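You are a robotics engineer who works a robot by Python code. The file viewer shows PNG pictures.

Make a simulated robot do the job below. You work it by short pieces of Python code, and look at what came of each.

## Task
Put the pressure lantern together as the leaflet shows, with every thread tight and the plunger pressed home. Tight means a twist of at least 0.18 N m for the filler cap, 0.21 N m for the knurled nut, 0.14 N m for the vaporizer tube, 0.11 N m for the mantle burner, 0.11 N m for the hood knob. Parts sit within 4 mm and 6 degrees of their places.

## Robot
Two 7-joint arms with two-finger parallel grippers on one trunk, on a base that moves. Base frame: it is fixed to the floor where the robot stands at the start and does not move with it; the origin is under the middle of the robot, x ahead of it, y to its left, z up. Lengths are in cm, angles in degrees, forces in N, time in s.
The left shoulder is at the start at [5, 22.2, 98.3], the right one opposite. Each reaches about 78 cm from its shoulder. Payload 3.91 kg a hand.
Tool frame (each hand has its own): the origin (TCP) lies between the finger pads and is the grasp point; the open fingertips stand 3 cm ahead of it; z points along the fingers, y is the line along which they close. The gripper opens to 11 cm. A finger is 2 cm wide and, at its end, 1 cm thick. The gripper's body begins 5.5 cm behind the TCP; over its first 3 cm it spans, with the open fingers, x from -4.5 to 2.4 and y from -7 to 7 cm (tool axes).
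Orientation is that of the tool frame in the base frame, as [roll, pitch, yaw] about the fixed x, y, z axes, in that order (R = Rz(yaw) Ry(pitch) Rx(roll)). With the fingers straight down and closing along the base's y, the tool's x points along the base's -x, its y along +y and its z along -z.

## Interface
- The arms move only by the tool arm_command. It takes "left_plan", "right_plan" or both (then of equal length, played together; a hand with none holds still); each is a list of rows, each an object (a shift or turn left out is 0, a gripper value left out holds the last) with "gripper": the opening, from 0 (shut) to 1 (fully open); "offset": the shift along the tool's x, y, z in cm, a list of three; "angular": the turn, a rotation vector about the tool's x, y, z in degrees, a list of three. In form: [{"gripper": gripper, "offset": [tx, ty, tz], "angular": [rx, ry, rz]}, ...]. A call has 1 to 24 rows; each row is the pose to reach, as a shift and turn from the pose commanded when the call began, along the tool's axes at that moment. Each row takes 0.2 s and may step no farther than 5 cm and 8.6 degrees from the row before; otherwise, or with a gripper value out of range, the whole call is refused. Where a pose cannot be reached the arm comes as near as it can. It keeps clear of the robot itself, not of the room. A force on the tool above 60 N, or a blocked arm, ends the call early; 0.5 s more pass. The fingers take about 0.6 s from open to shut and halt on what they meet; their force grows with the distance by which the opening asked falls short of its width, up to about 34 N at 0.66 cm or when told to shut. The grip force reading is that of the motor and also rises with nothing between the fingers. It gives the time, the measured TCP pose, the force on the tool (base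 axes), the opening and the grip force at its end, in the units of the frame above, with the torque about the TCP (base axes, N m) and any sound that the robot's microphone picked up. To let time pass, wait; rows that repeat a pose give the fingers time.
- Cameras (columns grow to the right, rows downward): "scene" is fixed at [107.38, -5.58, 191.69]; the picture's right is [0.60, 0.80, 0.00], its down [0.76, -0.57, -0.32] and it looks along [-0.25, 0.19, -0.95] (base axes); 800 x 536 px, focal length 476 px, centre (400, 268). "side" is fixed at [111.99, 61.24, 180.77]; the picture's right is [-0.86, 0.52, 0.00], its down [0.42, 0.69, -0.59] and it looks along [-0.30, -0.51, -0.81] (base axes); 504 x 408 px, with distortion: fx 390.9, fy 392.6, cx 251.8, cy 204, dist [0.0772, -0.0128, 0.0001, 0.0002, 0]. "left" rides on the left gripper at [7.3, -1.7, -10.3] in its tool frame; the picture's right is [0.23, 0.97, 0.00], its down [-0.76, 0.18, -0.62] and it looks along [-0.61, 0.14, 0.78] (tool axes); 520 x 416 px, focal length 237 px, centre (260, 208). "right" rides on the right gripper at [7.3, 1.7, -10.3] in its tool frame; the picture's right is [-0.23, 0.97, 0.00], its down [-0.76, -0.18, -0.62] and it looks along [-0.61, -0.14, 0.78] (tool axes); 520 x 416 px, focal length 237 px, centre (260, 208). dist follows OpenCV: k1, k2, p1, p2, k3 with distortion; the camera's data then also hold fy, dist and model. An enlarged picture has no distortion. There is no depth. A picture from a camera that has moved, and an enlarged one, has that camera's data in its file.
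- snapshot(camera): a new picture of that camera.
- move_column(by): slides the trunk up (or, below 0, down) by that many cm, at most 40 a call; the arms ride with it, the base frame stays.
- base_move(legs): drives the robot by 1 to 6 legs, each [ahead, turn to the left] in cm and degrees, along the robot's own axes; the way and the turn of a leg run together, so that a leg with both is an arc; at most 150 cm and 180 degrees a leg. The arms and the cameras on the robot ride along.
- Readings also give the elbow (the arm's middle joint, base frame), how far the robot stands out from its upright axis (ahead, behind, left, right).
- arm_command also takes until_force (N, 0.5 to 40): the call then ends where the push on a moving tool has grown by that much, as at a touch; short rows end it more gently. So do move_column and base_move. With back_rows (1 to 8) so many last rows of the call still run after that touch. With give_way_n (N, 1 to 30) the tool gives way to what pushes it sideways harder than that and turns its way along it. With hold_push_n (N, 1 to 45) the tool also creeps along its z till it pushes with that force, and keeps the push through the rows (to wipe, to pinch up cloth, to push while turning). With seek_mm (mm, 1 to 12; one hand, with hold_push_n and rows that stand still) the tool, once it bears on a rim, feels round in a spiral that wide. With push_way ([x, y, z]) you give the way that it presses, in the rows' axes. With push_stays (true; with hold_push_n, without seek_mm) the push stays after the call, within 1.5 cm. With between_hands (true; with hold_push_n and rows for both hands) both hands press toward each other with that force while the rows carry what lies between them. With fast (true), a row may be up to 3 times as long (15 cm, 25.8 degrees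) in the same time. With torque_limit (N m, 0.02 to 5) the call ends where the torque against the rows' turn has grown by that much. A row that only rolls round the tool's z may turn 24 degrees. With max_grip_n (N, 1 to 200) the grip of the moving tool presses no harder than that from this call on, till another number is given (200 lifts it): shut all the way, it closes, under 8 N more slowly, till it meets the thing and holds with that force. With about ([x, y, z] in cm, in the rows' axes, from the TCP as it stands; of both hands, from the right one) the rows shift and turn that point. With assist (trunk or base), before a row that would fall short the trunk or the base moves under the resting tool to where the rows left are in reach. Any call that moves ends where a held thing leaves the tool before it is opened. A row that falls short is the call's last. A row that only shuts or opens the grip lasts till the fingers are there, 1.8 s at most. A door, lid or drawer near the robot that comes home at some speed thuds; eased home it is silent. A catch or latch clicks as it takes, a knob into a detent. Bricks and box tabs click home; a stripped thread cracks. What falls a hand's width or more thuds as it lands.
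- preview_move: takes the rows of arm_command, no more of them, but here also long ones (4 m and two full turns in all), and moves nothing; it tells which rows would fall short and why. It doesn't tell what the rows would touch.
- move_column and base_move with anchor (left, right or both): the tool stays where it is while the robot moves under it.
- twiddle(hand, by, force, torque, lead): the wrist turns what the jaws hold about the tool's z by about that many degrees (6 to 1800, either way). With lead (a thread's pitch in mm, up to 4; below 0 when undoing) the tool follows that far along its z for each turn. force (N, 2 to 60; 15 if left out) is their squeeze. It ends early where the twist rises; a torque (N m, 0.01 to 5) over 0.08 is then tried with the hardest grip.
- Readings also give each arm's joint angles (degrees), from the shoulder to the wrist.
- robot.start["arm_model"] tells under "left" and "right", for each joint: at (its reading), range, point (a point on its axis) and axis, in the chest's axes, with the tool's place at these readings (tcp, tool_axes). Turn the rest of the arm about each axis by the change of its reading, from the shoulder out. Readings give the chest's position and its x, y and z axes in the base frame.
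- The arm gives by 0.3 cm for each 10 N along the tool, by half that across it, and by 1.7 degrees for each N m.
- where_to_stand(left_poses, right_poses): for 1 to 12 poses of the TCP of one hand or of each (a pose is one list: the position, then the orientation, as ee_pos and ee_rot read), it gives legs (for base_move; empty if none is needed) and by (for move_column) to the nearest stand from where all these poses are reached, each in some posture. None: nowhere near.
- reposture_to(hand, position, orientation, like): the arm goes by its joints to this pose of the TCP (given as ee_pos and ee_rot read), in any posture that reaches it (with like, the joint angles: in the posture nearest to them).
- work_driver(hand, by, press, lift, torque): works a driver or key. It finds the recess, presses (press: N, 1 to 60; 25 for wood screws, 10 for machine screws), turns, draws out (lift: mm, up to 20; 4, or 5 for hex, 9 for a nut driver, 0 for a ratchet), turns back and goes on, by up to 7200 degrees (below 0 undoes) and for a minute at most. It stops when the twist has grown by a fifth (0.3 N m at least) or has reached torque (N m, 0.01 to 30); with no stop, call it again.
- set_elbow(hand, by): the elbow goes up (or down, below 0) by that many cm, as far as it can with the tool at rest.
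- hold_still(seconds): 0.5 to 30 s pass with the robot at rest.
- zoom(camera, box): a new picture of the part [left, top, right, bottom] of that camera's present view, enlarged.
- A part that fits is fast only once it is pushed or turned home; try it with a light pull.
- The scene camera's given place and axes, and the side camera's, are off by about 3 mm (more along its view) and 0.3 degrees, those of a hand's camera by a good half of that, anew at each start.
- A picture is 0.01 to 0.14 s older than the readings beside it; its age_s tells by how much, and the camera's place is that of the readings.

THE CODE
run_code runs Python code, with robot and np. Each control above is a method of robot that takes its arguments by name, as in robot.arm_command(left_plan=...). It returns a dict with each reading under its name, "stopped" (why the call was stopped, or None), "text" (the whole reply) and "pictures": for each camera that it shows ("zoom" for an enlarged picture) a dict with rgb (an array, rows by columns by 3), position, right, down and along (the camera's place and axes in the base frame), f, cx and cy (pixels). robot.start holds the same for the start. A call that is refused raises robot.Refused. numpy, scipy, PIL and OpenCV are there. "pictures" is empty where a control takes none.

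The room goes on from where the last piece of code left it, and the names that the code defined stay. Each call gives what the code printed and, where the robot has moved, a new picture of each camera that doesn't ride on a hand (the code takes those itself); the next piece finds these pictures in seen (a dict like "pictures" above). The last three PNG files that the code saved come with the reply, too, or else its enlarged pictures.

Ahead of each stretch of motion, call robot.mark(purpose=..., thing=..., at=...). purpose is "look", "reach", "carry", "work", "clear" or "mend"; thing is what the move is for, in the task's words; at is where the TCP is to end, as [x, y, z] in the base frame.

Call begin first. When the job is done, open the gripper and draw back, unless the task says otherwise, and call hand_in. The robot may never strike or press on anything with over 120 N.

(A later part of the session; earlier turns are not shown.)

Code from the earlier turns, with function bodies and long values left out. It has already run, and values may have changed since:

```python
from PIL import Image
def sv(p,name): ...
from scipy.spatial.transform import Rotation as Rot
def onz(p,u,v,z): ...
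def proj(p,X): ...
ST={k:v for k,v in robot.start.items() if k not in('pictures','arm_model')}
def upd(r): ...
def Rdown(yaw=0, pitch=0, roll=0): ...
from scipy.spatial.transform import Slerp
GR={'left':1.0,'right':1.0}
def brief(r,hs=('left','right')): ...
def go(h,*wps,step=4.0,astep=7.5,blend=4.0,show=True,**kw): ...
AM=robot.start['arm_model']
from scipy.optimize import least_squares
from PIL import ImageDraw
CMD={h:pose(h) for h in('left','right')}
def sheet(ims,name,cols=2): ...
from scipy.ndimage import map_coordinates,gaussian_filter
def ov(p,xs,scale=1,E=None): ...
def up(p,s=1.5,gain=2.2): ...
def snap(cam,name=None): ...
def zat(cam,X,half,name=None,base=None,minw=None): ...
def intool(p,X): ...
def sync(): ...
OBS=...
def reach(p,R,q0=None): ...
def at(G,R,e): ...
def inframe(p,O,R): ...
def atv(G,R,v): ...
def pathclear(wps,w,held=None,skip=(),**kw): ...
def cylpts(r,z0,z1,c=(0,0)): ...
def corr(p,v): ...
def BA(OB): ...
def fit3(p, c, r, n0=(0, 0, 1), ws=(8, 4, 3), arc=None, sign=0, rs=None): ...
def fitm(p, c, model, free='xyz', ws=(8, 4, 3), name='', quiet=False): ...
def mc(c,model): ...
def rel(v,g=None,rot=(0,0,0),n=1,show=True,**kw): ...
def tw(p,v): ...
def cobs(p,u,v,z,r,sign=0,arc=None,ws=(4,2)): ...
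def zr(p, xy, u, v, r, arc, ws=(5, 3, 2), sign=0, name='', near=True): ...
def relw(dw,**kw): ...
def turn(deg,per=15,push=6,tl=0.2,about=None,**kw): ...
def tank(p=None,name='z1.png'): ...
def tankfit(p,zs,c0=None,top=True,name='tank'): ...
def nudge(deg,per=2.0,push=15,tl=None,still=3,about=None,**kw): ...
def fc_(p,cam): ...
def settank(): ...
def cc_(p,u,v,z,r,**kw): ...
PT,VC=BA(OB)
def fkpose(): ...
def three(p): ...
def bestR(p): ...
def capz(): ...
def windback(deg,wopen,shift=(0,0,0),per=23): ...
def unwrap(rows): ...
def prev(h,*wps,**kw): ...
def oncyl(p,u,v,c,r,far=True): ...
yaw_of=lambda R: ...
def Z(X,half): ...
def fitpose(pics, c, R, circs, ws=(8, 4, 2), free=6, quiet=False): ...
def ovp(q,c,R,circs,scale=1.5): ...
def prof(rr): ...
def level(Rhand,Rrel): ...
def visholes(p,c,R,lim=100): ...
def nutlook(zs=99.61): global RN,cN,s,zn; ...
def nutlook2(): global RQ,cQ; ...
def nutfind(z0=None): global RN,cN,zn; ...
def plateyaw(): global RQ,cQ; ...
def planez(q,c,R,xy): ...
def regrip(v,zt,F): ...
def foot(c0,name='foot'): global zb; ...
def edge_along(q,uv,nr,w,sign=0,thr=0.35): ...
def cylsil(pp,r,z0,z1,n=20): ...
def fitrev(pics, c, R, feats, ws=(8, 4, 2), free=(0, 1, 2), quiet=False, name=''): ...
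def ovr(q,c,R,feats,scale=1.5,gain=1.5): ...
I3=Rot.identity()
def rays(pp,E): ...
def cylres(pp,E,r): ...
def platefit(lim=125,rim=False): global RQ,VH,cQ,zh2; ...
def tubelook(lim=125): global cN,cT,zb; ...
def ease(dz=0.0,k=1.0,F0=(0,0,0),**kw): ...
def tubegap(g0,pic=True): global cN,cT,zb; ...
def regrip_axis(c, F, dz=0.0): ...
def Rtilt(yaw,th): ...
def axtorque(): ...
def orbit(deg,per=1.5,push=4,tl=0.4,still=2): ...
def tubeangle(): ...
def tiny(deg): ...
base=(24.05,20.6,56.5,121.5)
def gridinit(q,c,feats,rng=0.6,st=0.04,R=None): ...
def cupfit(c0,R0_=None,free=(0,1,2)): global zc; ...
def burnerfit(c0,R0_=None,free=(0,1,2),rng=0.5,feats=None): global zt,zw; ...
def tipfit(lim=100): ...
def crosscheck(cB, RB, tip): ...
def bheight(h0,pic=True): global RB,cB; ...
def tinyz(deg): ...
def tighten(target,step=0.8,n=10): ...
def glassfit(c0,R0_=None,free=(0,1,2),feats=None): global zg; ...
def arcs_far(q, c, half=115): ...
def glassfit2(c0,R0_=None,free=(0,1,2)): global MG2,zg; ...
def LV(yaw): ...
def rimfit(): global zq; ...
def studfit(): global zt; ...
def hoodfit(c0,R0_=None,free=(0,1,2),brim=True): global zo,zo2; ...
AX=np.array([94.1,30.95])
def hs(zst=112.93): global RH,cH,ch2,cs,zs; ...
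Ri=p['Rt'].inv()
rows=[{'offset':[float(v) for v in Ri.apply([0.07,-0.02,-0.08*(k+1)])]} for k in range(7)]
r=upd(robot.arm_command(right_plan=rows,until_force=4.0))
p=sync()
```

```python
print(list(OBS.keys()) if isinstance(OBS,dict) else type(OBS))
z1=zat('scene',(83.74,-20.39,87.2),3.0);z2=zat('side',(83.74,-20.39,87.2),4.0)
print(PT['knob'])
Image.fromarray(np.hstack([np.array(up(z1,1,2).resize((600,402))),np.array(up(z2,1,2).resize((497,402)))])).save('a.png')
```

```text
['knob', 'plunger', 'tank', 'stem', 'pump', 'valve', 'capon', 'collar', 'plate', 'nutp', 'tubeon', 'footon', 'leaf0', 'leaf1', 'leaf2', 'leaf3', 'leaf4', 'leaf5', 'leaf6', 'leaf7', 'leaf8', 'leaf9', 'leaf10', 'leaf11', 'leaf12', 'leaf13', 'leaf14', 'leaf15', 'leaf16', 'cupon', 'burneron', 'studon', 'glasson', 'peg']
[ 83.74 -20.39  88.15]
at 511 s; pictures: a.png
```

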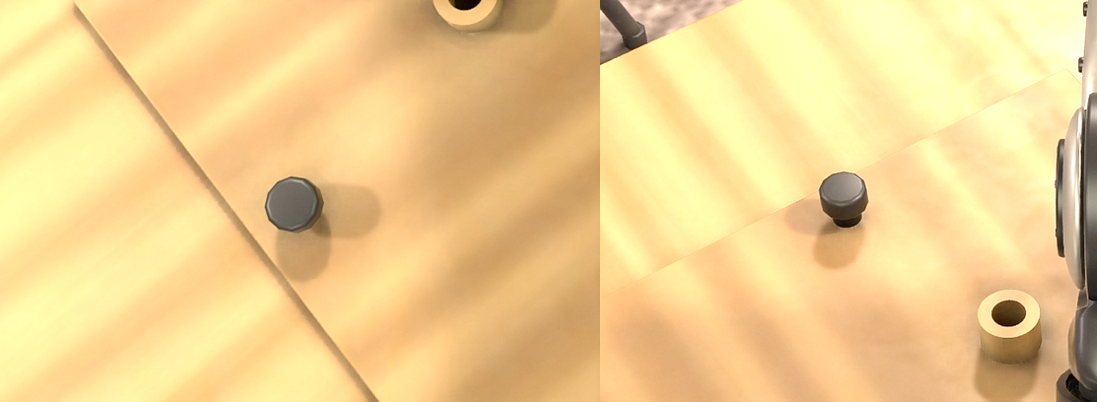

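```python
K=np.array(PT['knob'])
ims=[]
for z_ in (z1,z2):
    q2=dict(z_);q2['rgb']=np.array(up(z_,1,1.6))
    im=ov(q2,[[K[0],K[1],88.15,1.2],[K[0],K[1],86.9,1.2],[K[0],K[1],85.9,0.7]],4);u,v=proj(z_,K-[0,0,1])*4
    ims.append(im.crop((int(u-300),int(v-300),int(u+300),int(v+300))))
sheet(ims,'a.png')
OBS['hoodon']=(AX[0],AX[1],6.9,110.5);OBS['crownon']=(AX[0],AX[1],3.0,112.5)
P0,R0h=CMD['right']
for yw in (-60,-40,-20,0):
    Rk=Rdown(yw)
    wps=[(P0+R0h.apply([0,0,-4.5])+[0,0,1.0],R0h,7.3/11),(np.array([90,12,116.]),Slerp([0,1],Rot.concatenate([R0h,Rk]))(0.35),6/11),(np.array([K[0],K[1]+1,101.]),Rk,4.5/11),(np.array([K[0],K[1],94.]),Rk,4.5/11)]
    print(yw,pathclear(wps,7.3));prev('right',*wps)
print(ST['right_elbow'] if 'right_elbow' in ST else [k for k in ST])
```

```text
-60 (0.6, 'crownon', array([ 93.2,  29.7, 115.5]))
18 rows: every row is in reach
-40 (0.6, 'crownon', array([ 93.2,  29.7, 115.5]))
18 rows: every row is in reach
-20 (0.6, 'crownon', array([ 93.2,  29.7, 115.5]))
19 rows: every row is in reach
0 (0.6, 'crownon', array([ 93.2,  29.7, 115.4]))
22 rows: right hand would fall short: row 19, 20, 21, 22 (row 19: joint 7 at its end (1 is at the shoulder); short by 2.0 cm and 6.0 degrees; another posture of the arm reaches the last pose; with assist the robot looks for a place from which the rows are in reach)
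[72.08, -1.33, 121.0]
at 511 s; pictures: scene, side, a.png
```

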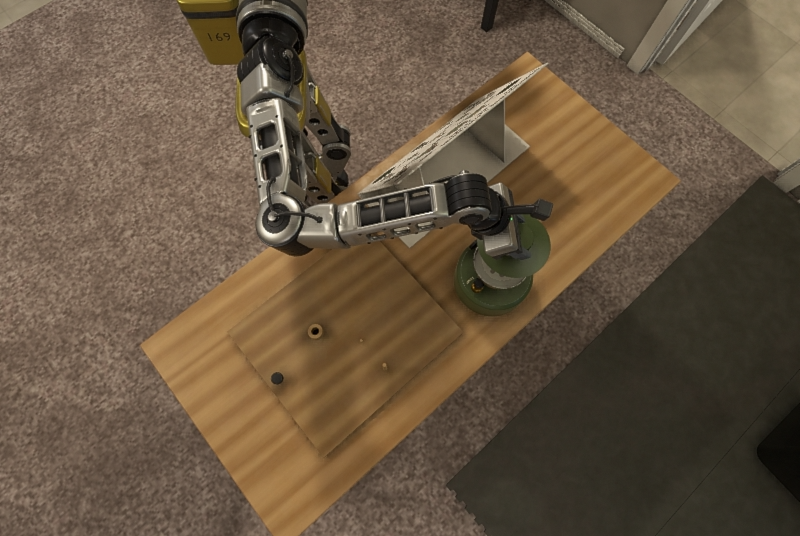

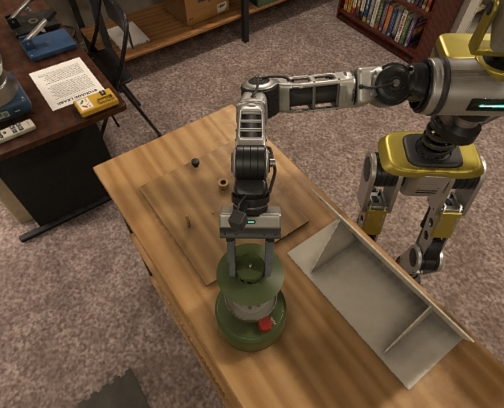

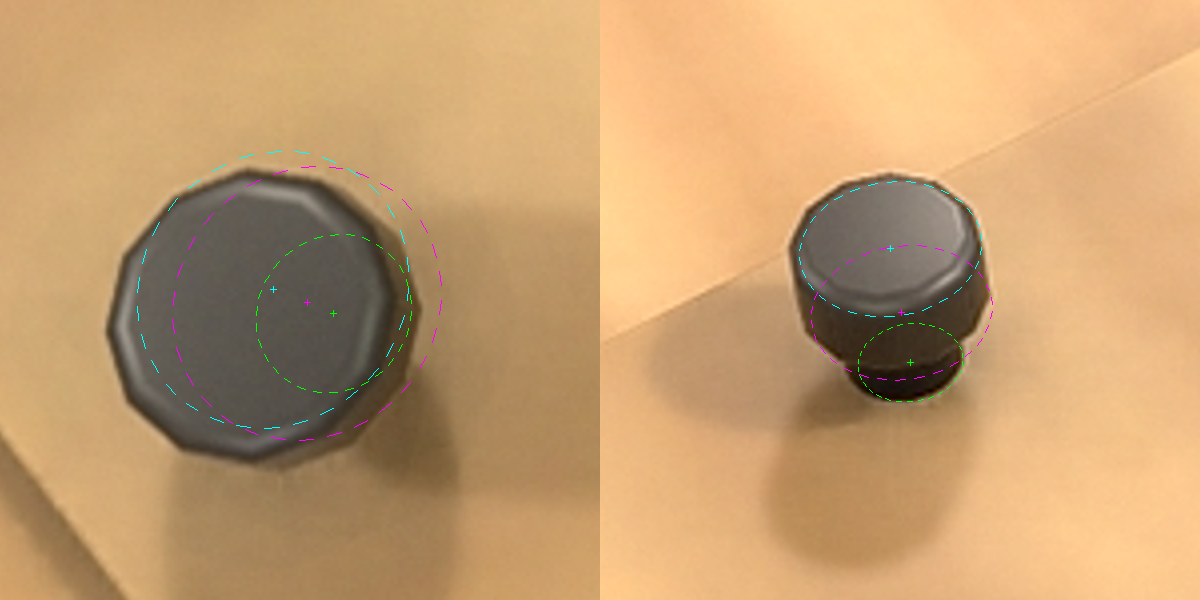

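```python
P0,R0h=CMD['right']
P1=P0+R0h.apply([0,0,-4.0])+[0,0,1.5]
robot.mark(purpose='clear',thing='hood',at=[float(v) for v in P1])
Ri=R0h.inv()
u=Ri.apply([0,0,0.08]);e=Ri.apply(P1-P0)
g=7.8/11
rows=[{'gripper':g,'offset':[float(v) for v in u]}]*2+[{'gripper':g,'offset':[float(v) for v in e*f]} for f in (0.2,0.6,1.0)]
r=upd(robot.arm_command(right_plan=rows));GR['right']=g;brief(r,('right',))
p=sync()
zo=Z((*AX,112.4),8);sv(zo,'b.png')
c_,R_=hoodfit(np.array([94.03,30.95,112.46]),I3,free=(0,1,2,3,4))
```

```text
t=512.5 stop=None
 right p=[92.64, 28.63, 118.44] r=[-179.8, -34.7, 57.9] F=[0.3, -0.1, 0.0] T=[-0.03, -0.03, 0.02] w=7.83 gf=0.0 q=[47.6, 87.4, -23.6, 91.6, -91.6, 79.4, 0.9]
 right joints allow a turn about the tool's z of: [170.0, -170.0] | stops so far: 1
hood [94.203, 30.973, 112.487] tilt [0.43 0.42] tool [-1.112, 0.055, 6.387] res [(71, -0.006), (37, -0.0), (1, -0.012), (71, -0.009), (37, 0.0), (18, -0.0)]
at 512 s; pictures: scene, side, b.png
```

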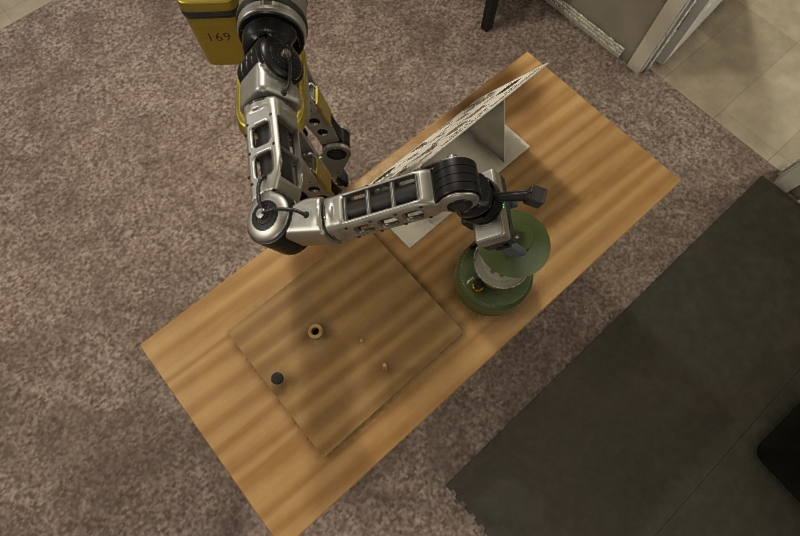

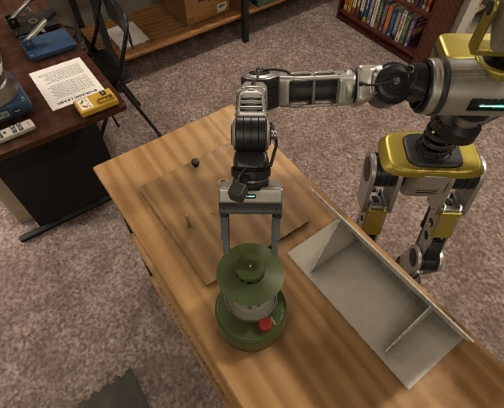

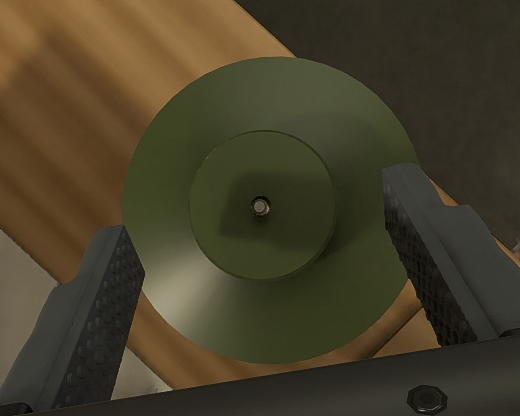

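```python
zs=Z((94.15,30.95,112.7),1.5);up(zs,1.5,2.5).save('b.png')
P0,R0h=CMD['right'];Rk=Rdown(-40)
Kx=np.array([83.85,-20.6,88.15])
wps=[(np.array([90,14,118.]),Slerp([0,1],Rot.concatenate([R0h,Rk]))(0.33),6.5/11),(np.array([Kx[0],Kx[1]+1.5,103.]),Rk,4.5/11),(np.array([Kx[0],Kx[1],94.5]),Rk,4.5/11)]
print(pathclear(wps,7.8))
if prev('right',*wps):
    robot.mark(purpose='reach',thing='hood knob',at=[83.85,-20.6,89.9])
    r=go('right',*wps)
    p=snap('right');print(p['tcp'],ST['right_elbow'])
    zk=Z(Kx-[0,0,1],2.5);up(zk,1.5,2.0).save('a.png')
```

```text
(3.3, 'crownon', array([ 92.4,  26.8, 118.3]))
17 rows: every row is in reach
t=516.4 stop=None
 right p=[83.42, -20.8, 94.56] r=[-179.9, -0.3, 139.9] F=[0.3, -0.9, -0.5] T=[0.03, 0.02, 0.02] w=4.54 gf=0.1 q=[80.6, 126.1, -110.8, 66.4, -72.2, 67.1, -148.4]
 right joints allow a turn about the tool's z of: [360.0, -20.0] | stops so far: 1
[ 83.63 -20.63  94.62] [57.65, -15.03, 124.05]
at 516 s; pictures: scene, side, b.png, a.png
```

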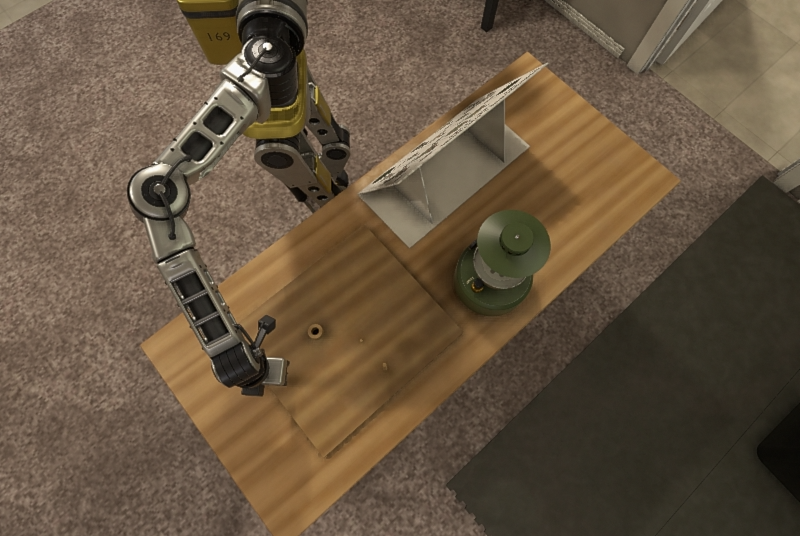

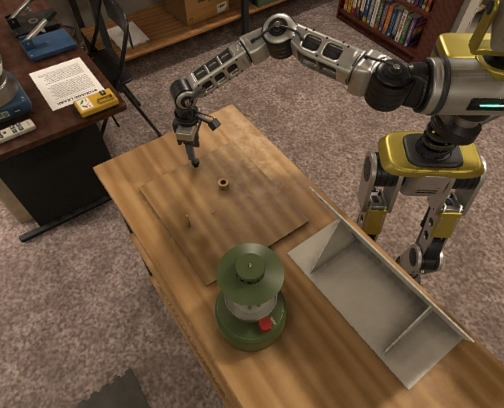

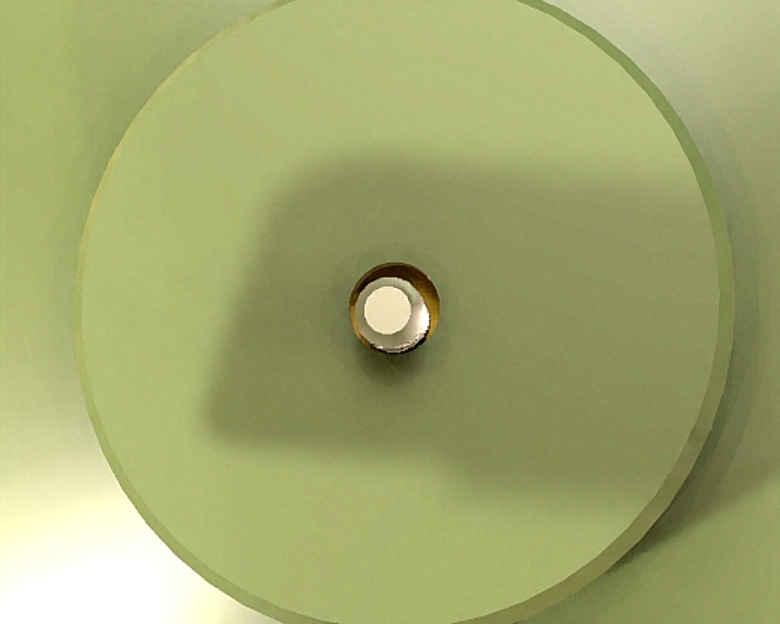

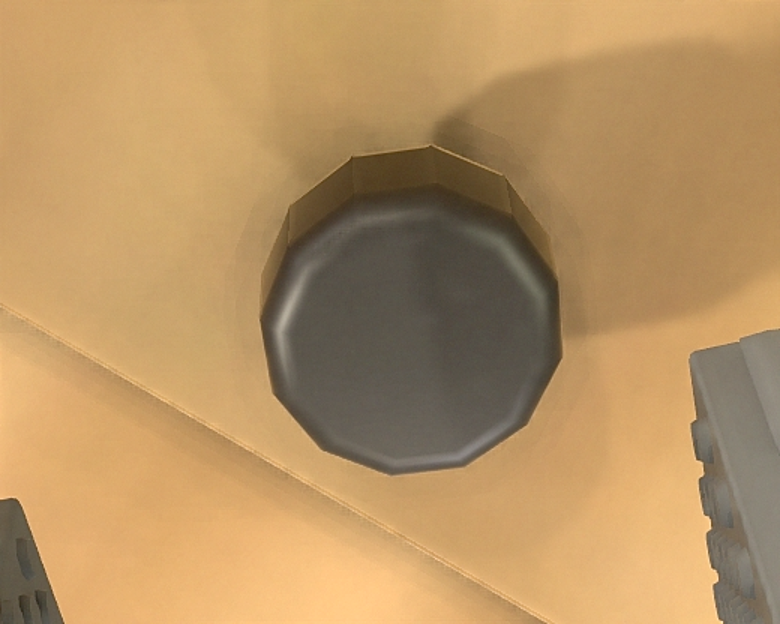

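```python
top=np.array([(260,318),(273,394),(323,450),(393,475),(467,467),(528,426),(563,356),(560,283)])/1.5
bot=np.array([(289,208),(352,156),(431,145),(505,175)])/1.5
def vtx(c,r,ph,idx,z): 
    a=np.radians(ph+30*np.array(idx));return np.stack([c[0]+r*np.cos(a),c[1]+r*np.sin(a),np.full(len(a),z)],1)
def fitk(zt_):
    P_=np.array([onz(zk,u,v,zt_) for u,v in top]);c0=P_.mean(0)
    A=np.c_[2*P_[:,:2],np.ones(len(P_))];s=np.linalg.lstsq(A,(P_[:,:2]**2).sum(1),rcond=None)[0];c=s[:2];r=np.sqrt(s[2]+c@c)
    an=np.degrees(np.arctan2(P_[:,1]-c[1],P_[:,0]-c[0]));return c,r,an
for zt_ in (87.8,88.0,88.2):
    c,r_,an=fitk(zt_);print(zt_,c.round(3),round(r_,3),(an%30).round(1))
    f=lambda z:[np.hypot(*(onz(zk,u,v,z[0])[:2]-c))-r_ for u,v in bot]
    print('  bottom z',least_squares(f,[87]).x.round(2))
print(zk['position'],yaw_of(p['Rt']))
zs1=zat('side',Kx-[0,0,1],4.0);zs2=zat('scene',(*AX,105),11);zs3=zat('side',(*AX,103),14)
sheet([up(zs2,1,1.4),up(zs3,1.3,1.4)],'b.png')
```

```text
87.8 [ 83.96 -20.45] 1.309 [29.4  0.3  0.6  0.3 29.5 28.2 29.3 28.3]
  bottom z [86.82]
88.0 [ 83.9  -20.38] 1.293 [29.4  0.3  0.6  0.3 29.5 28.2 29.3 28.3]
  bottom z [87.03]
88.2 [ 83.84 -20.32] 1.278 [29.4  0.3  0.6  0.3 29.5 28.2 29.3 28.3]
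  bottom z [87.25]
[ 78.94 -14.85 104.94] -40.02813428971402
at 516 s; pictures: b.png
```

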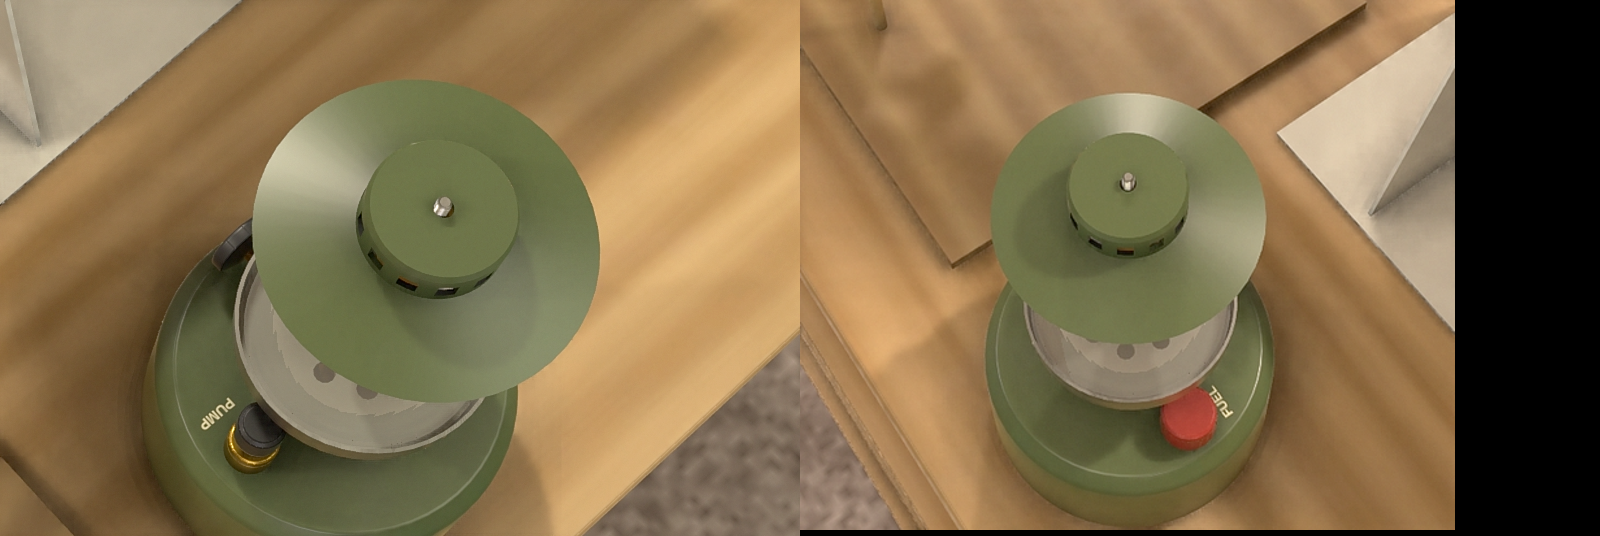

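```python
KC=np.array([83.9,-20.38,88.0]);Rk=Rdown(-45.5)
r=go('right',(np.array([KC[0],KC[1],91.5]),Rk,4.3/11),(np.array([KC[0],KC[1],89.55]),Rk,4.3/11),step=2.5,until_force=5)
p=sync();print(p['tcp'],yaw_of(p['Rt']))
def knobfit(c0,R0_=I3,ph0=29.5,free=(0,1,2),show=True):
    # 12-gon: far silhouette on the top ring, near silhouette on the bottom ring
    global zk
    zk=Z(np.array(c0)-[0,0,0.6],2.2);g_=gaussian_filter(zk['rgb'].astype(np.float32),(1,1,0));zk['_g']=g_
    x=np.r_[c0,0,0,ph0].astype(float);free=list(free)+[5]
    def model(x):
        R=R0_*Rot.from_rotvec([x[3],x[4],0]);a=np.radians(x[5]+30*np.arange(13));V=np.stack([1.293*np.cos(a),1.293*np.sin(a),0*a],1)
        return x[:3]+R.apply(V),x[:3]+R.apply(V-[0,0,0.97]),R
    for w in (8,4,2):
        T,B,R=model(x);segs=[]
        for k in range(12):
            m=(T[k]+T[k+1])/2;n=m-x[:3];n/=np.linalg.norm(n);v=zk['position']-m;v/=np.linalg.norm(v);d=n@v
            if abs(d)<0.12: continue
            ring=1 if d>0 else 0;Q=(T,B)[ring];X=np.array([Q[k]+(Q[k+1]-Q[k])*t for t in np.linspace(0.2,0.8,7)])
            uv=proj(zk,X);t=uv[-1]-uv[0];t/=np.linalg.norm(t);nr=np.tile([t[1],-t[0]],(7,1))
            e=edge_along(zk,uv,nr,w,0)
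            if len(e): segs.append((k,ring,e))
        def f(v):
            y=x.copy();y[free]=v;T,B,_=model(y);o=[]
            for k,ring,e in segs:
                a,b=proj(zk,(T,B)[ring][k:k+2]);t=(b-a)/np.linalg.norm(b-a);o.append((e-a)@np.array([t[1],-t[0]]))
            return np.concatenate(o)
        s=least_squares(f,x[free],loss='cauchy',f_scale=0.7);x[free]=s.x
    T,B,R=model(x)
    print('knob',x[:3].round(3),'tilt',np.degrees(R.apply([0,0,1])[:2]).round(2),'ph %.1f'%x[5],'tool',intool(p,x[:3]).round(3),'res px %.2f'%np.median(abs(s.fun)),len(s.fun))
    im=up(zk,1.5,2.0);d=ImageDraw.Draw(im)
    for Q,col in((T,'cyan'),(B,'red')):
        for u,v in proj(zk,Q)*1.5-0.5: d.ellipse((u-2,v-2,u+2,v+2),fill=col)
    knobfit.im=im
    if show: im.save('a.png')
    return x[:3].copy(),R,x[5]
cK,RK,phK=knobfit(KC)
```

```text
t=518.9 stop=None
 right p=[83.55, -20.6, 89.77] r=[180.0, -0.3, 134.8] F=[0.7, -0.3, 0.0] T=[0.0, -0.01, -0.01] w=4.33 gf=0.0 q=[87.6, 122.9, -121.5, 62.4, -71.6, 61.6, -144.2]
 right joints allow a turn about the tool's z of: [350.0, -30.0] | stops so far: 1
[ 83.68 -20.59  89.83] -45.3422858323508
knob [ 83.85 -20.32  88.18] tilt [0. 0.] ph 28.2 tool [0.07 0.32 1.66] res px 0.31 43
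at 519 s; pictures: scene, side, a.png
```

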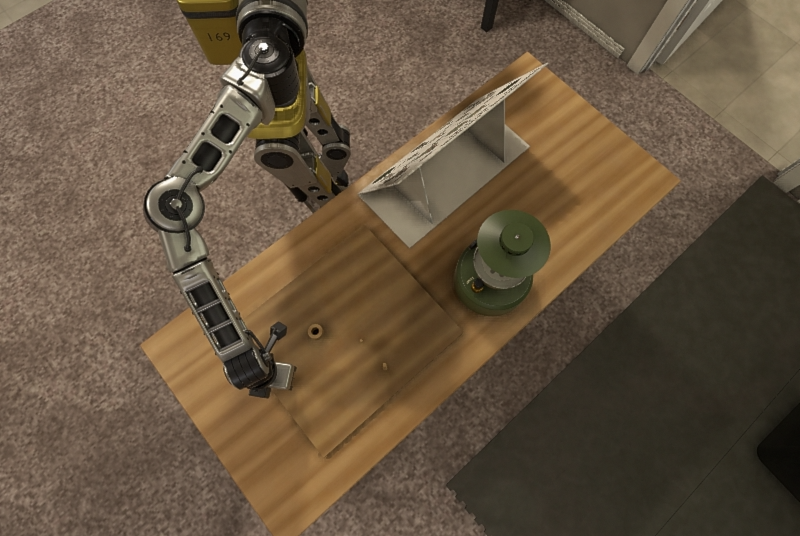

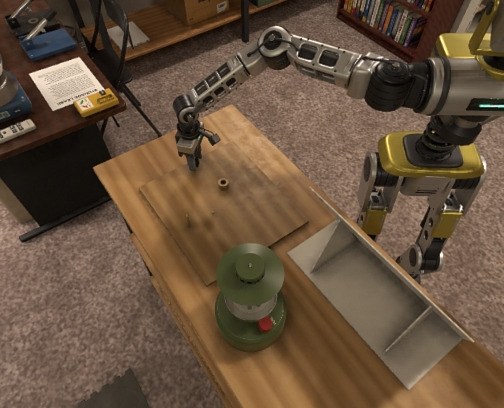

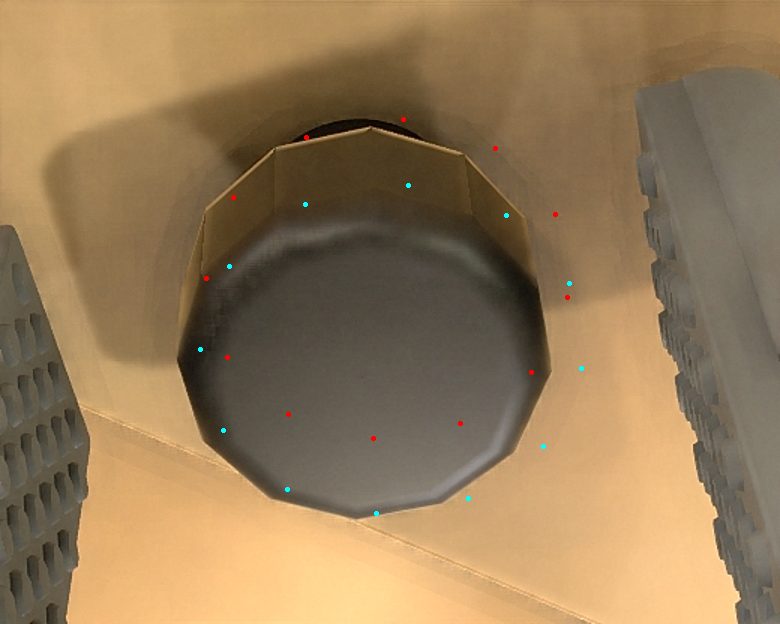

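```python
topv=np.array([(178,358),(203,440),(271,497),(358,519),(443,502),(513,453),(551,371)])/1.5
P_=np.array([onz(zk,u,v,88.0) for u,v in topv])
A=np.c_[2*P_[:,:2],np.ones(len(P_))];s=np.linalg.lstsq(A,(P_[:,:2]**2).sum(1),rcond=None)[0];c=s[:2];print(c,np.sqrt(s[2]+c@c))
cK,RK,phK=knobfit(np.r_[c,88.0])
cK2,RK2,phK2=knobfit(cK,ph0=phK,free=(0,1,2,3,4),show=False)
```

```text
[ 83.78 -20.55] 1.2852289870106217
knob [ 83.78 -20.55  88.  ] tilt [0. 0.] ph 29.7 tool [-0.05  0.1   1.83] res px 0.20 70
knob [ 83.73 -20.46  88.05] tilt [-1.45  4.55] ph 29.4 tool [0.04 0.13 1.78] res px 0.26 70
at 519 s; pictures: a.png
```

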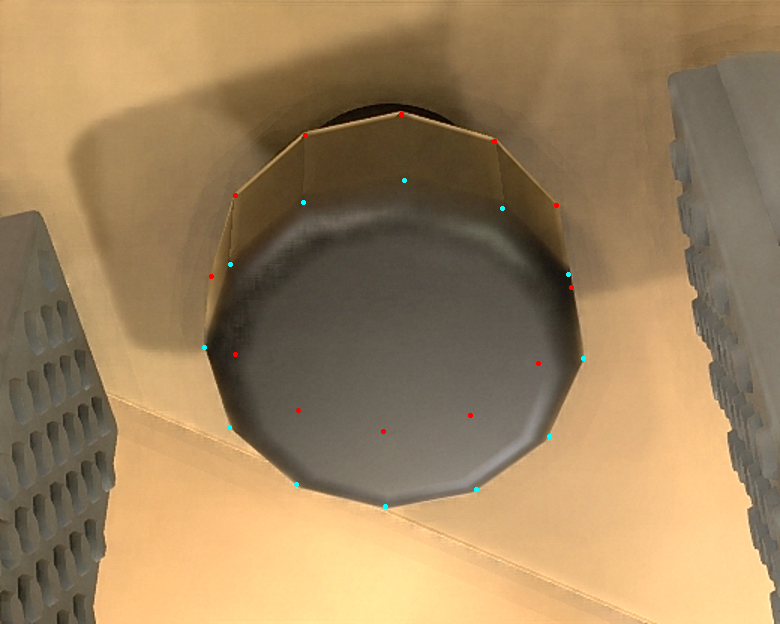

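```python
r=upd(robot.arm_command(right_plan=[{'gripper':0.0,'offset':[0,0,0.1]}],max_grip_n=15));GR['right']=0.0;brief(r,('right',))
p=sync();print(p['tcp'])
cK,RK,phK=knobfit(tw(p,(-0.05,0,1.7)),ph0=phK)
```

```text
t=520.3 stop=None
 right p=[83.64, -20.43, 89.69] r=[179.9, -0.2, 134.3] F=[-0.1, 1.0, 0.2] T=[-0.01, 0.03, -0.03] w=2.46 gf=13.4 q=[87.7, 122.8, -121.8, 62.4, -71.5, 61.5, -143.8]
 right joints allow a turn about the tool's z of: [350.0, -30.0] | stops so far: 1
[ 83.57 -20.63  89.63]
knob [ 83.55 -20.6   88.07] tilt [0. 0.] ph 29.7 tool [0.02 0.01 1.56] res px 0.41 70
at 520 s; pictures: scene, side, a.png
```

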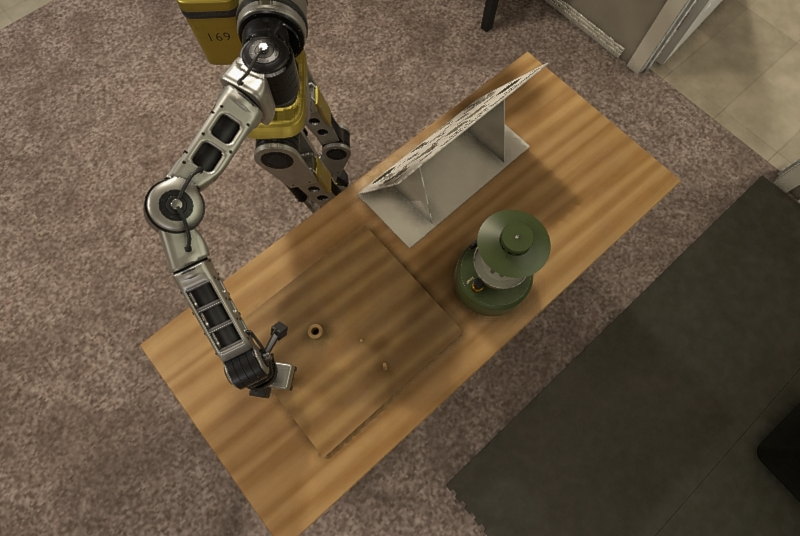

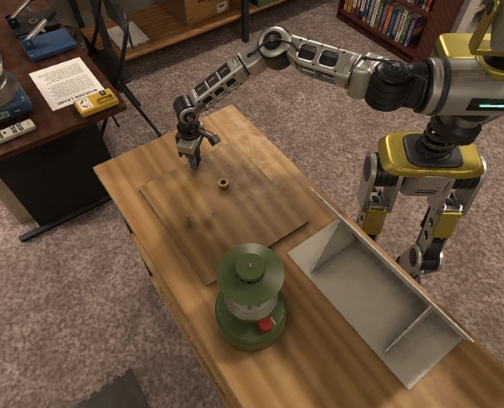

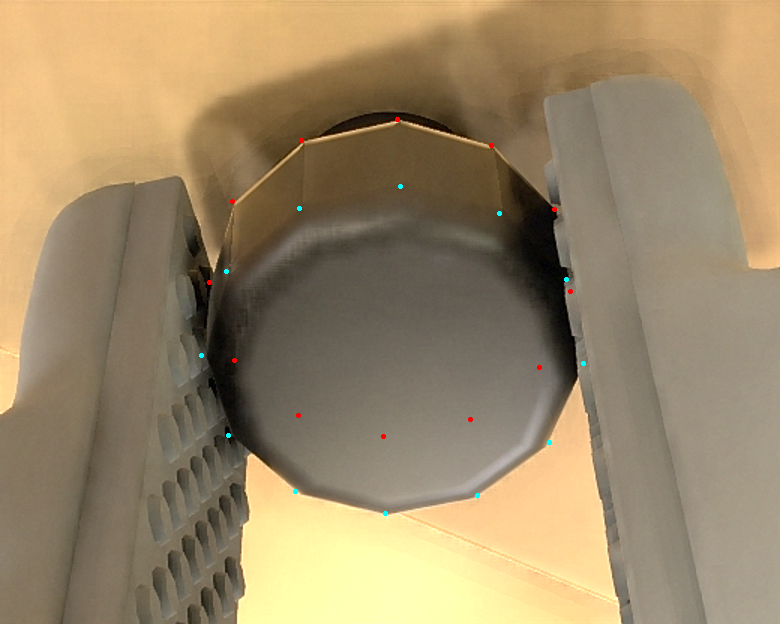

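```python
KH=np.array([-0.03,0.01,1.63])
P0,R0h=CMD['right'];held=cylpts(0.8,2.6,3.8)
for yw in (30,20):
    Rs_=Rdown(yw);sl=Slerp([0,1],Rot.concatenate([R0h,Rs_]))
    wpsK=[(P0+[0,0,4.5],R0h,0.0),(np.array([86,-8,109.]),sl(0.3),0.0),(np.array([92,21,120.]),sl(0.85),0.0),(np.array([AX[0],AX[1],119.]),Rs_,0.0)]
    print(yw,pathclear(wpsK,2.5,held=held,skip=('knob',)));prev('right',*wpsK)
    # follow with my own ik
    q=np.array(ST['right_joints'],float) if 'right_joints' in ST else None
print([k for k in ST if 'right' in k], base)
```

```text
30 (2.2, 'studon', array([ 94.1,  31. , 119. ]))
18 rows: every row is in reach
20 (2.2, 'studon', array([ 94.1,  31. , 119. ]))
18 rows: every row is in reach
['right_ee_pos', 'right_ee_rot', 'right_wrist_force', 'right_ft_torque', 'right_gripper_width', 'right_grip_force', 'right_joint angles', 'right_elbow', "right joints allow a turn about the tool's z of", 'right_mean force', 'stopped in row 5 (right hand)', 'stopped in row 4 (right hand)', 'stopped in row 3 (right hand)', 'right hand out of reach, approached as far as the arm can', 'stopped in row 14 (right hand)', 'stopped in row 7 (right hand)', 'stopped in row 21 (right hand)', 'stopped in row 6 (right hand)', 'stopped in row 10 (right hand)', 'stopped in row 9 (right hand)', 'stopped in row 11 (right hand)', 'stopped in row 18 (right hand)', 'stopped in row 8 (right hand)'] (24.05, 20.6, 56.5, 121.5)
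at 520 s; pictures: scene, side
```

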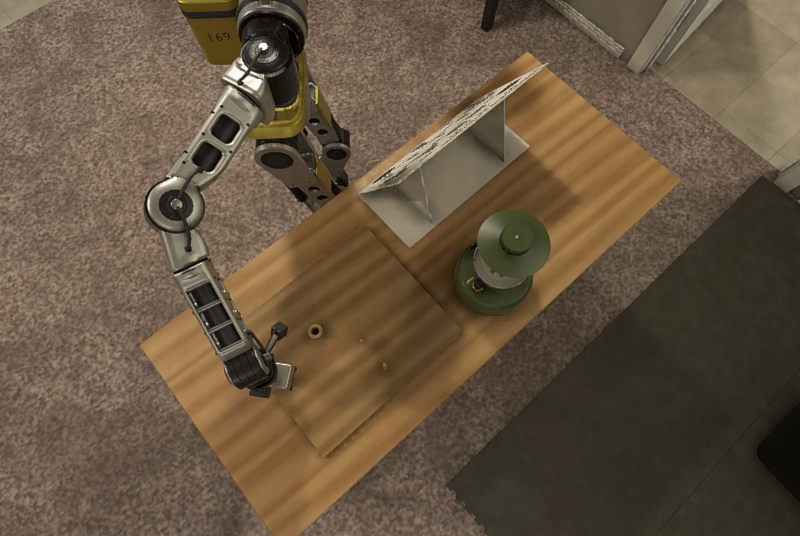

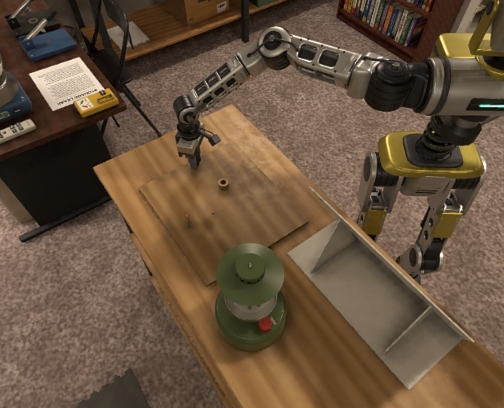

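```python
Rs_=Rdown(30);sl=Slerp([0,1],Rot.concatenate([R0h,Rs_]))
wpsK=[(P0+[0,0,4.5],R0h,0.0),(np.array([86,-8,109.]),sl(0.3),0.0),(np.array([92,21,120.]),sl(0.85),0.0),(np.array([AX[0],AX[1],119.]),Rs_,0.0)]
robot.mark(purpose='carry',thing='hood knob',at=[94.1,30.95,116.6])
r=go('right',*wpsK)
p=snap('right');print(p['tcp'],ST['right_elbow'])
cK,RK,phK=knobfit(tw(p,KH),ph0=29.7+75.5,show=False)
zo=Z((*AX,112.6),4.0)
sheet([knobfit.im,up(zo,1.5,2)],'a.png')
```

```text
t=525.7 stop=None
 right p=[94.07, 31.21, 118.64] r=[179.8, 0.0, -150.0] F=[0.3, 0.2, -0.4] T=[0.03, 0.04, 0.0] w=2.46 gf=13.7 q=[-43.9, 130.5, 29.9, 52.0, -55.1, 91.7, -166.3]
 right joints allow a turn about the tool's z of: [350.0, 0.0] | stops so far: 1
[ 94.1   31.24 118.58] [72.2, 12.62, 135.55]
knob [ 94.05  31.22 117.05] tilt [0. 0.] ph 104.9 tool [0.04 0.01 1.53] res px 0.44 70
at 526 s; pictures: scene, side, a.png
```

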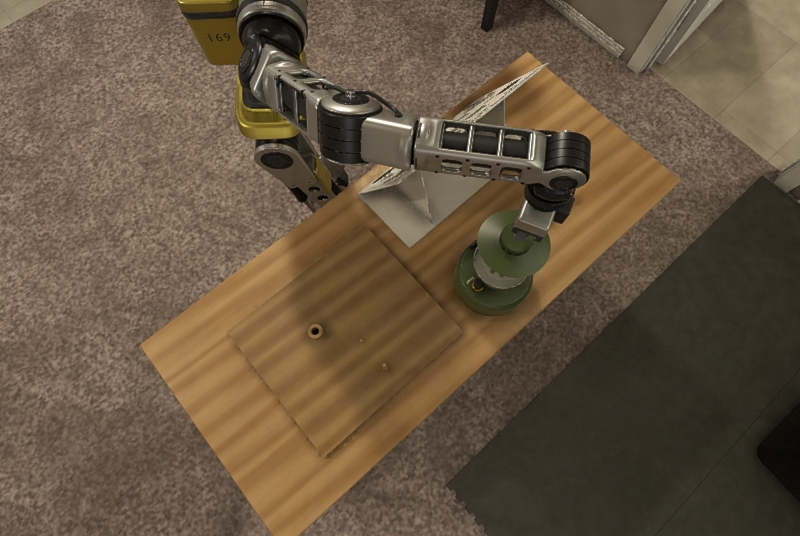

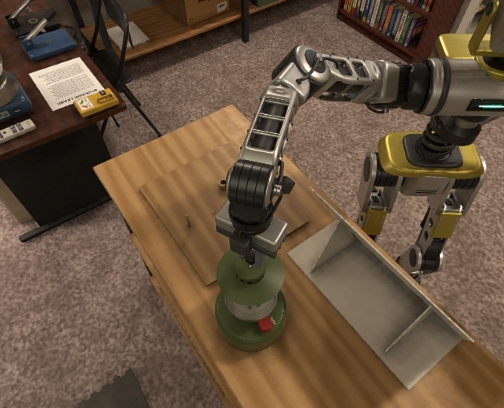

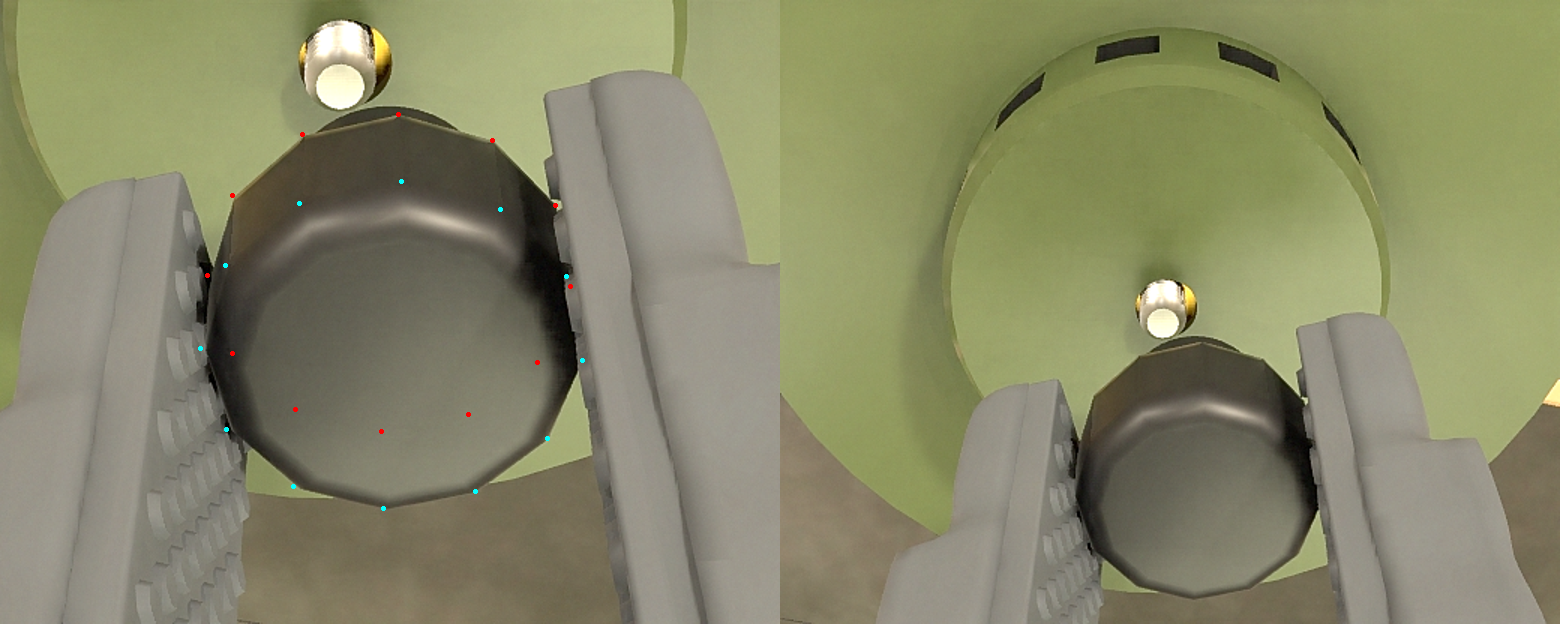

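```python
print(AM['right']['range'])
def crownfit(c0):
    global zo
    zo=Z(c0,4.0)
    M=[('c',0,2.80,[(-95,-60),(60,95)],0),('c',-0.3,2.932,[(80,105),(-105,-80)],0),('c',-2.0,2.932,(-55,55),0)]
    return M
zt=Z((*AX,112.7),1.5)
M=[('c',0,0.202,None,0)]
c_=gridinit(zt,(*AX,112.93),M,rng=0.4,st=0.02)
cs,_=fitrev(zt,c_,I3,M,ws=(4,2),free=(0,1),name='stud')
M2=[('c',0,0.39,[(50,110),(-110,-50)],0)]
c_=gridinit(zt,(*cs[:2],112.48),M2,rng=0.2,st=0.02)
ch,_=fitrev(zt,c_,I3,M2,ws=(4,2),free=(0,1),name='hole')
q2=dict(zt);q2['rgb']=np.array(up(zt,1,1.5))
im=ov(q2,[[*cs,0.202],[*ch,0.39],[cs[0],cs[1],112.48,0.29]],3);u,v=proj(zt,cs)*3
im1=im.crop((int(u-310),int(v-310),int(u+310),int(v+310)))
zo=Z(ch,4.0)
q2=dict(zo);q2['rgb']=np.array(up(zo,1,2))
im2=ov(q2,[[*ch,2.8],[ch[0],ch[1],ch[2]-0.3,2.932],[ch[0],ch[1],ch[2]-2.0,2.932]],1.5)
sheet([im1,im2],'a.png')
print(robot.preview_move(right_plan=[{'offset':[0,0,2.5]}]+[{'offset':[0,0,2.5],'angular':[0,0,20.*k]} for k in range(1,17)])['text'])
```

```text
[[-66.0, 170.0], [-23.0, 147.0], [-147.0, 147.0], [2.0, 144.0], [-164.0, 164.0], [-115.0, 115.0], [-172.0, 172.0]]
stud [94.136, 30.867, 112.93] tilt [0. 0.] tool [0.145, -0.341, 5.65] res [(71, -0.003)]
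hole [94.122, 30.913, 112.48] tilt [0. 0.] tool [0.133, -0.294, 6.1] res [(24, 0.002)]
every row is in reach
at 526 s; pictures: scene, side, a.png
```

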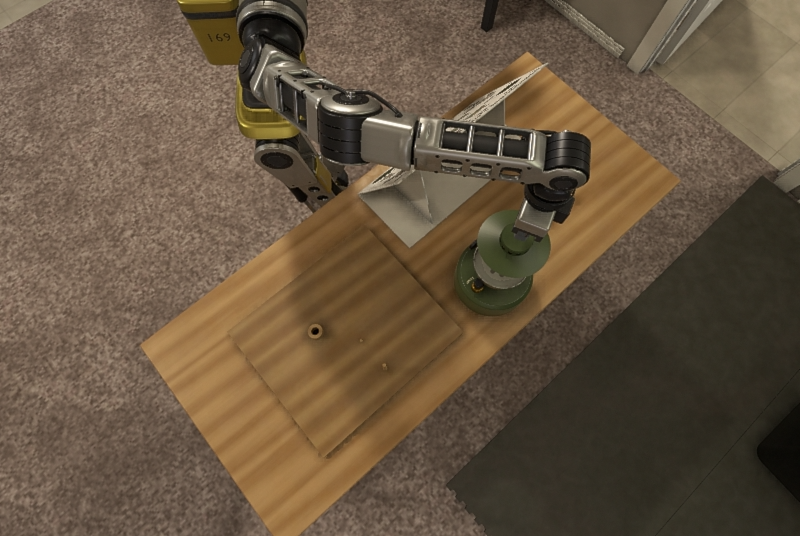

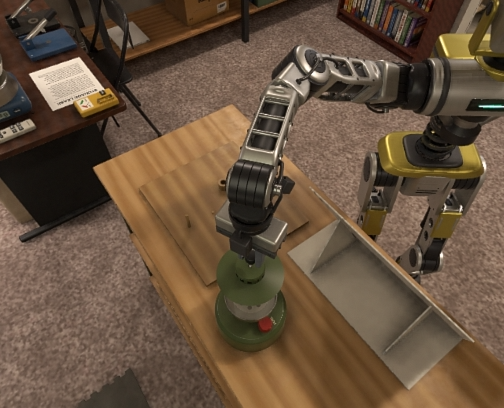

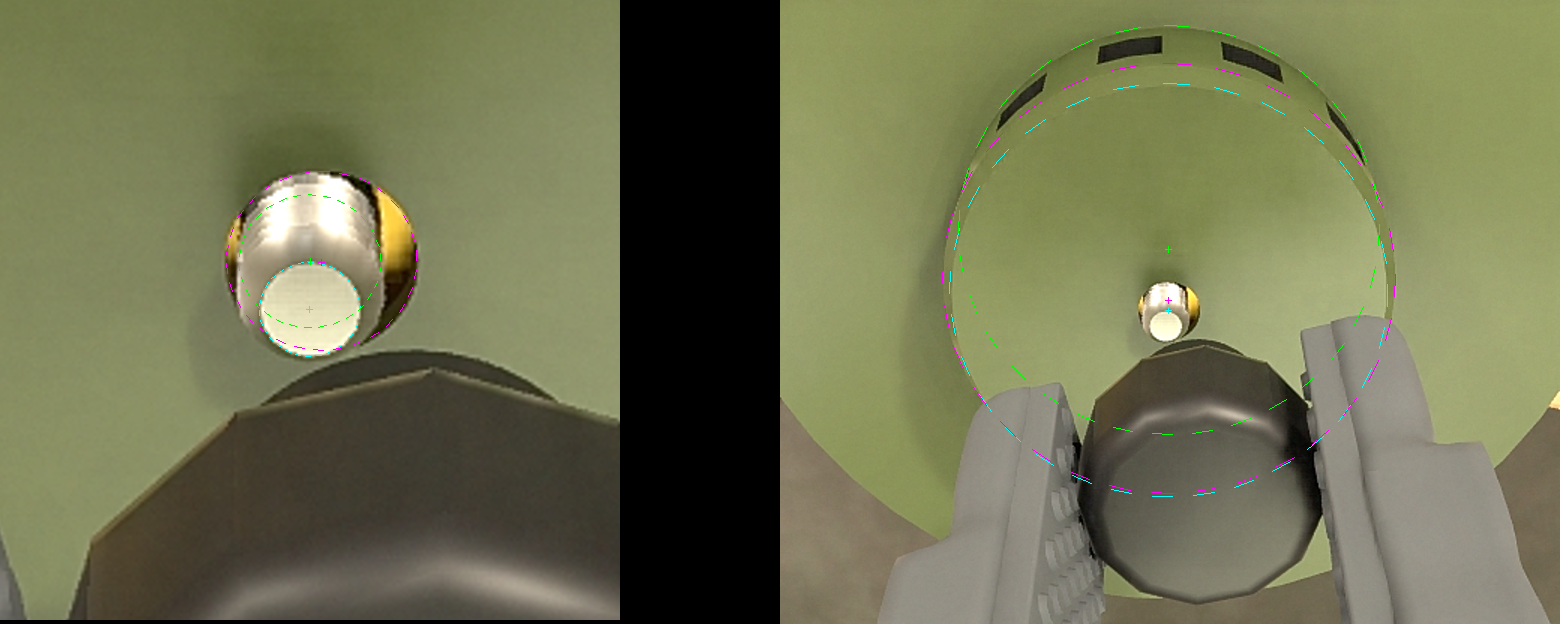

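```python
KH=np.array([-0.02,0.0,1.63])
Mc=[('c',-0.3,2.932,[(82,108),(-108,-82)],0),('c',-2.0,2.932,(-50,50),0)]
c1,_=fitrev(zo,ch,I3,Mc,ws=(5,3,2),free=(0,1,2),name='crown')
for rr in (2.72,2.75,2.78,2.81):
    c2,_=fitrev(zo,c1,I3,[('c',0,rr,(-110,110),0)],ws=(3,2),free=(0,1,2),name='top %.2f'%rr)
zw=Z(ch-[0,0,2],8)
c3,_=fitrev([zw],c1,I3,[('c',-3.08,6.83,(-100,100),0)],ws=(5,3,2),free=(0,1,2),name='brim')
q2=dict(zw);q2['rgb']=np.array(up(zw,1,2))
ov(q2,[[c3[0],c3[1],c3[2]-3.08,6.83]],1.5,E=np.vstack(fitrev.E[0])).save('a.png')
```

```text
crown [94.137, 30.911, 112.476] tilt [0. 0.] tool [0.122, -0.304, 6.104] res [(7, -0.001), (20, -0.0)]
top 2.72 [93.985, 30.865, 112.824] tilt [0. 0.] tool [0.276, -0.267, 5.756] res [(31, 0.001)]
top 2.75 [94.052, 30.887, 112.658] tilt [0. 0.] tool [0.207, -0.281, 5.922] res [(33, 0.0)]
top 2.78 [94.13, 30.911, 112.481] tilt [0. 0.] tool [0.128, -0.3, 6.099] res [(33, -0.001)]
top 2.81 [94.207, 30.934, 112.304] tilt [0. 0.] tool [0.049, -0.319, 6.276] res [(33, -0.001)]
brim [94.221, 30.925, 112.336] tilt [0. 0.] tool [0.041, -0.334, 6.244] res [(32, -0.0)]
at 526 s; pictures: a.png
```

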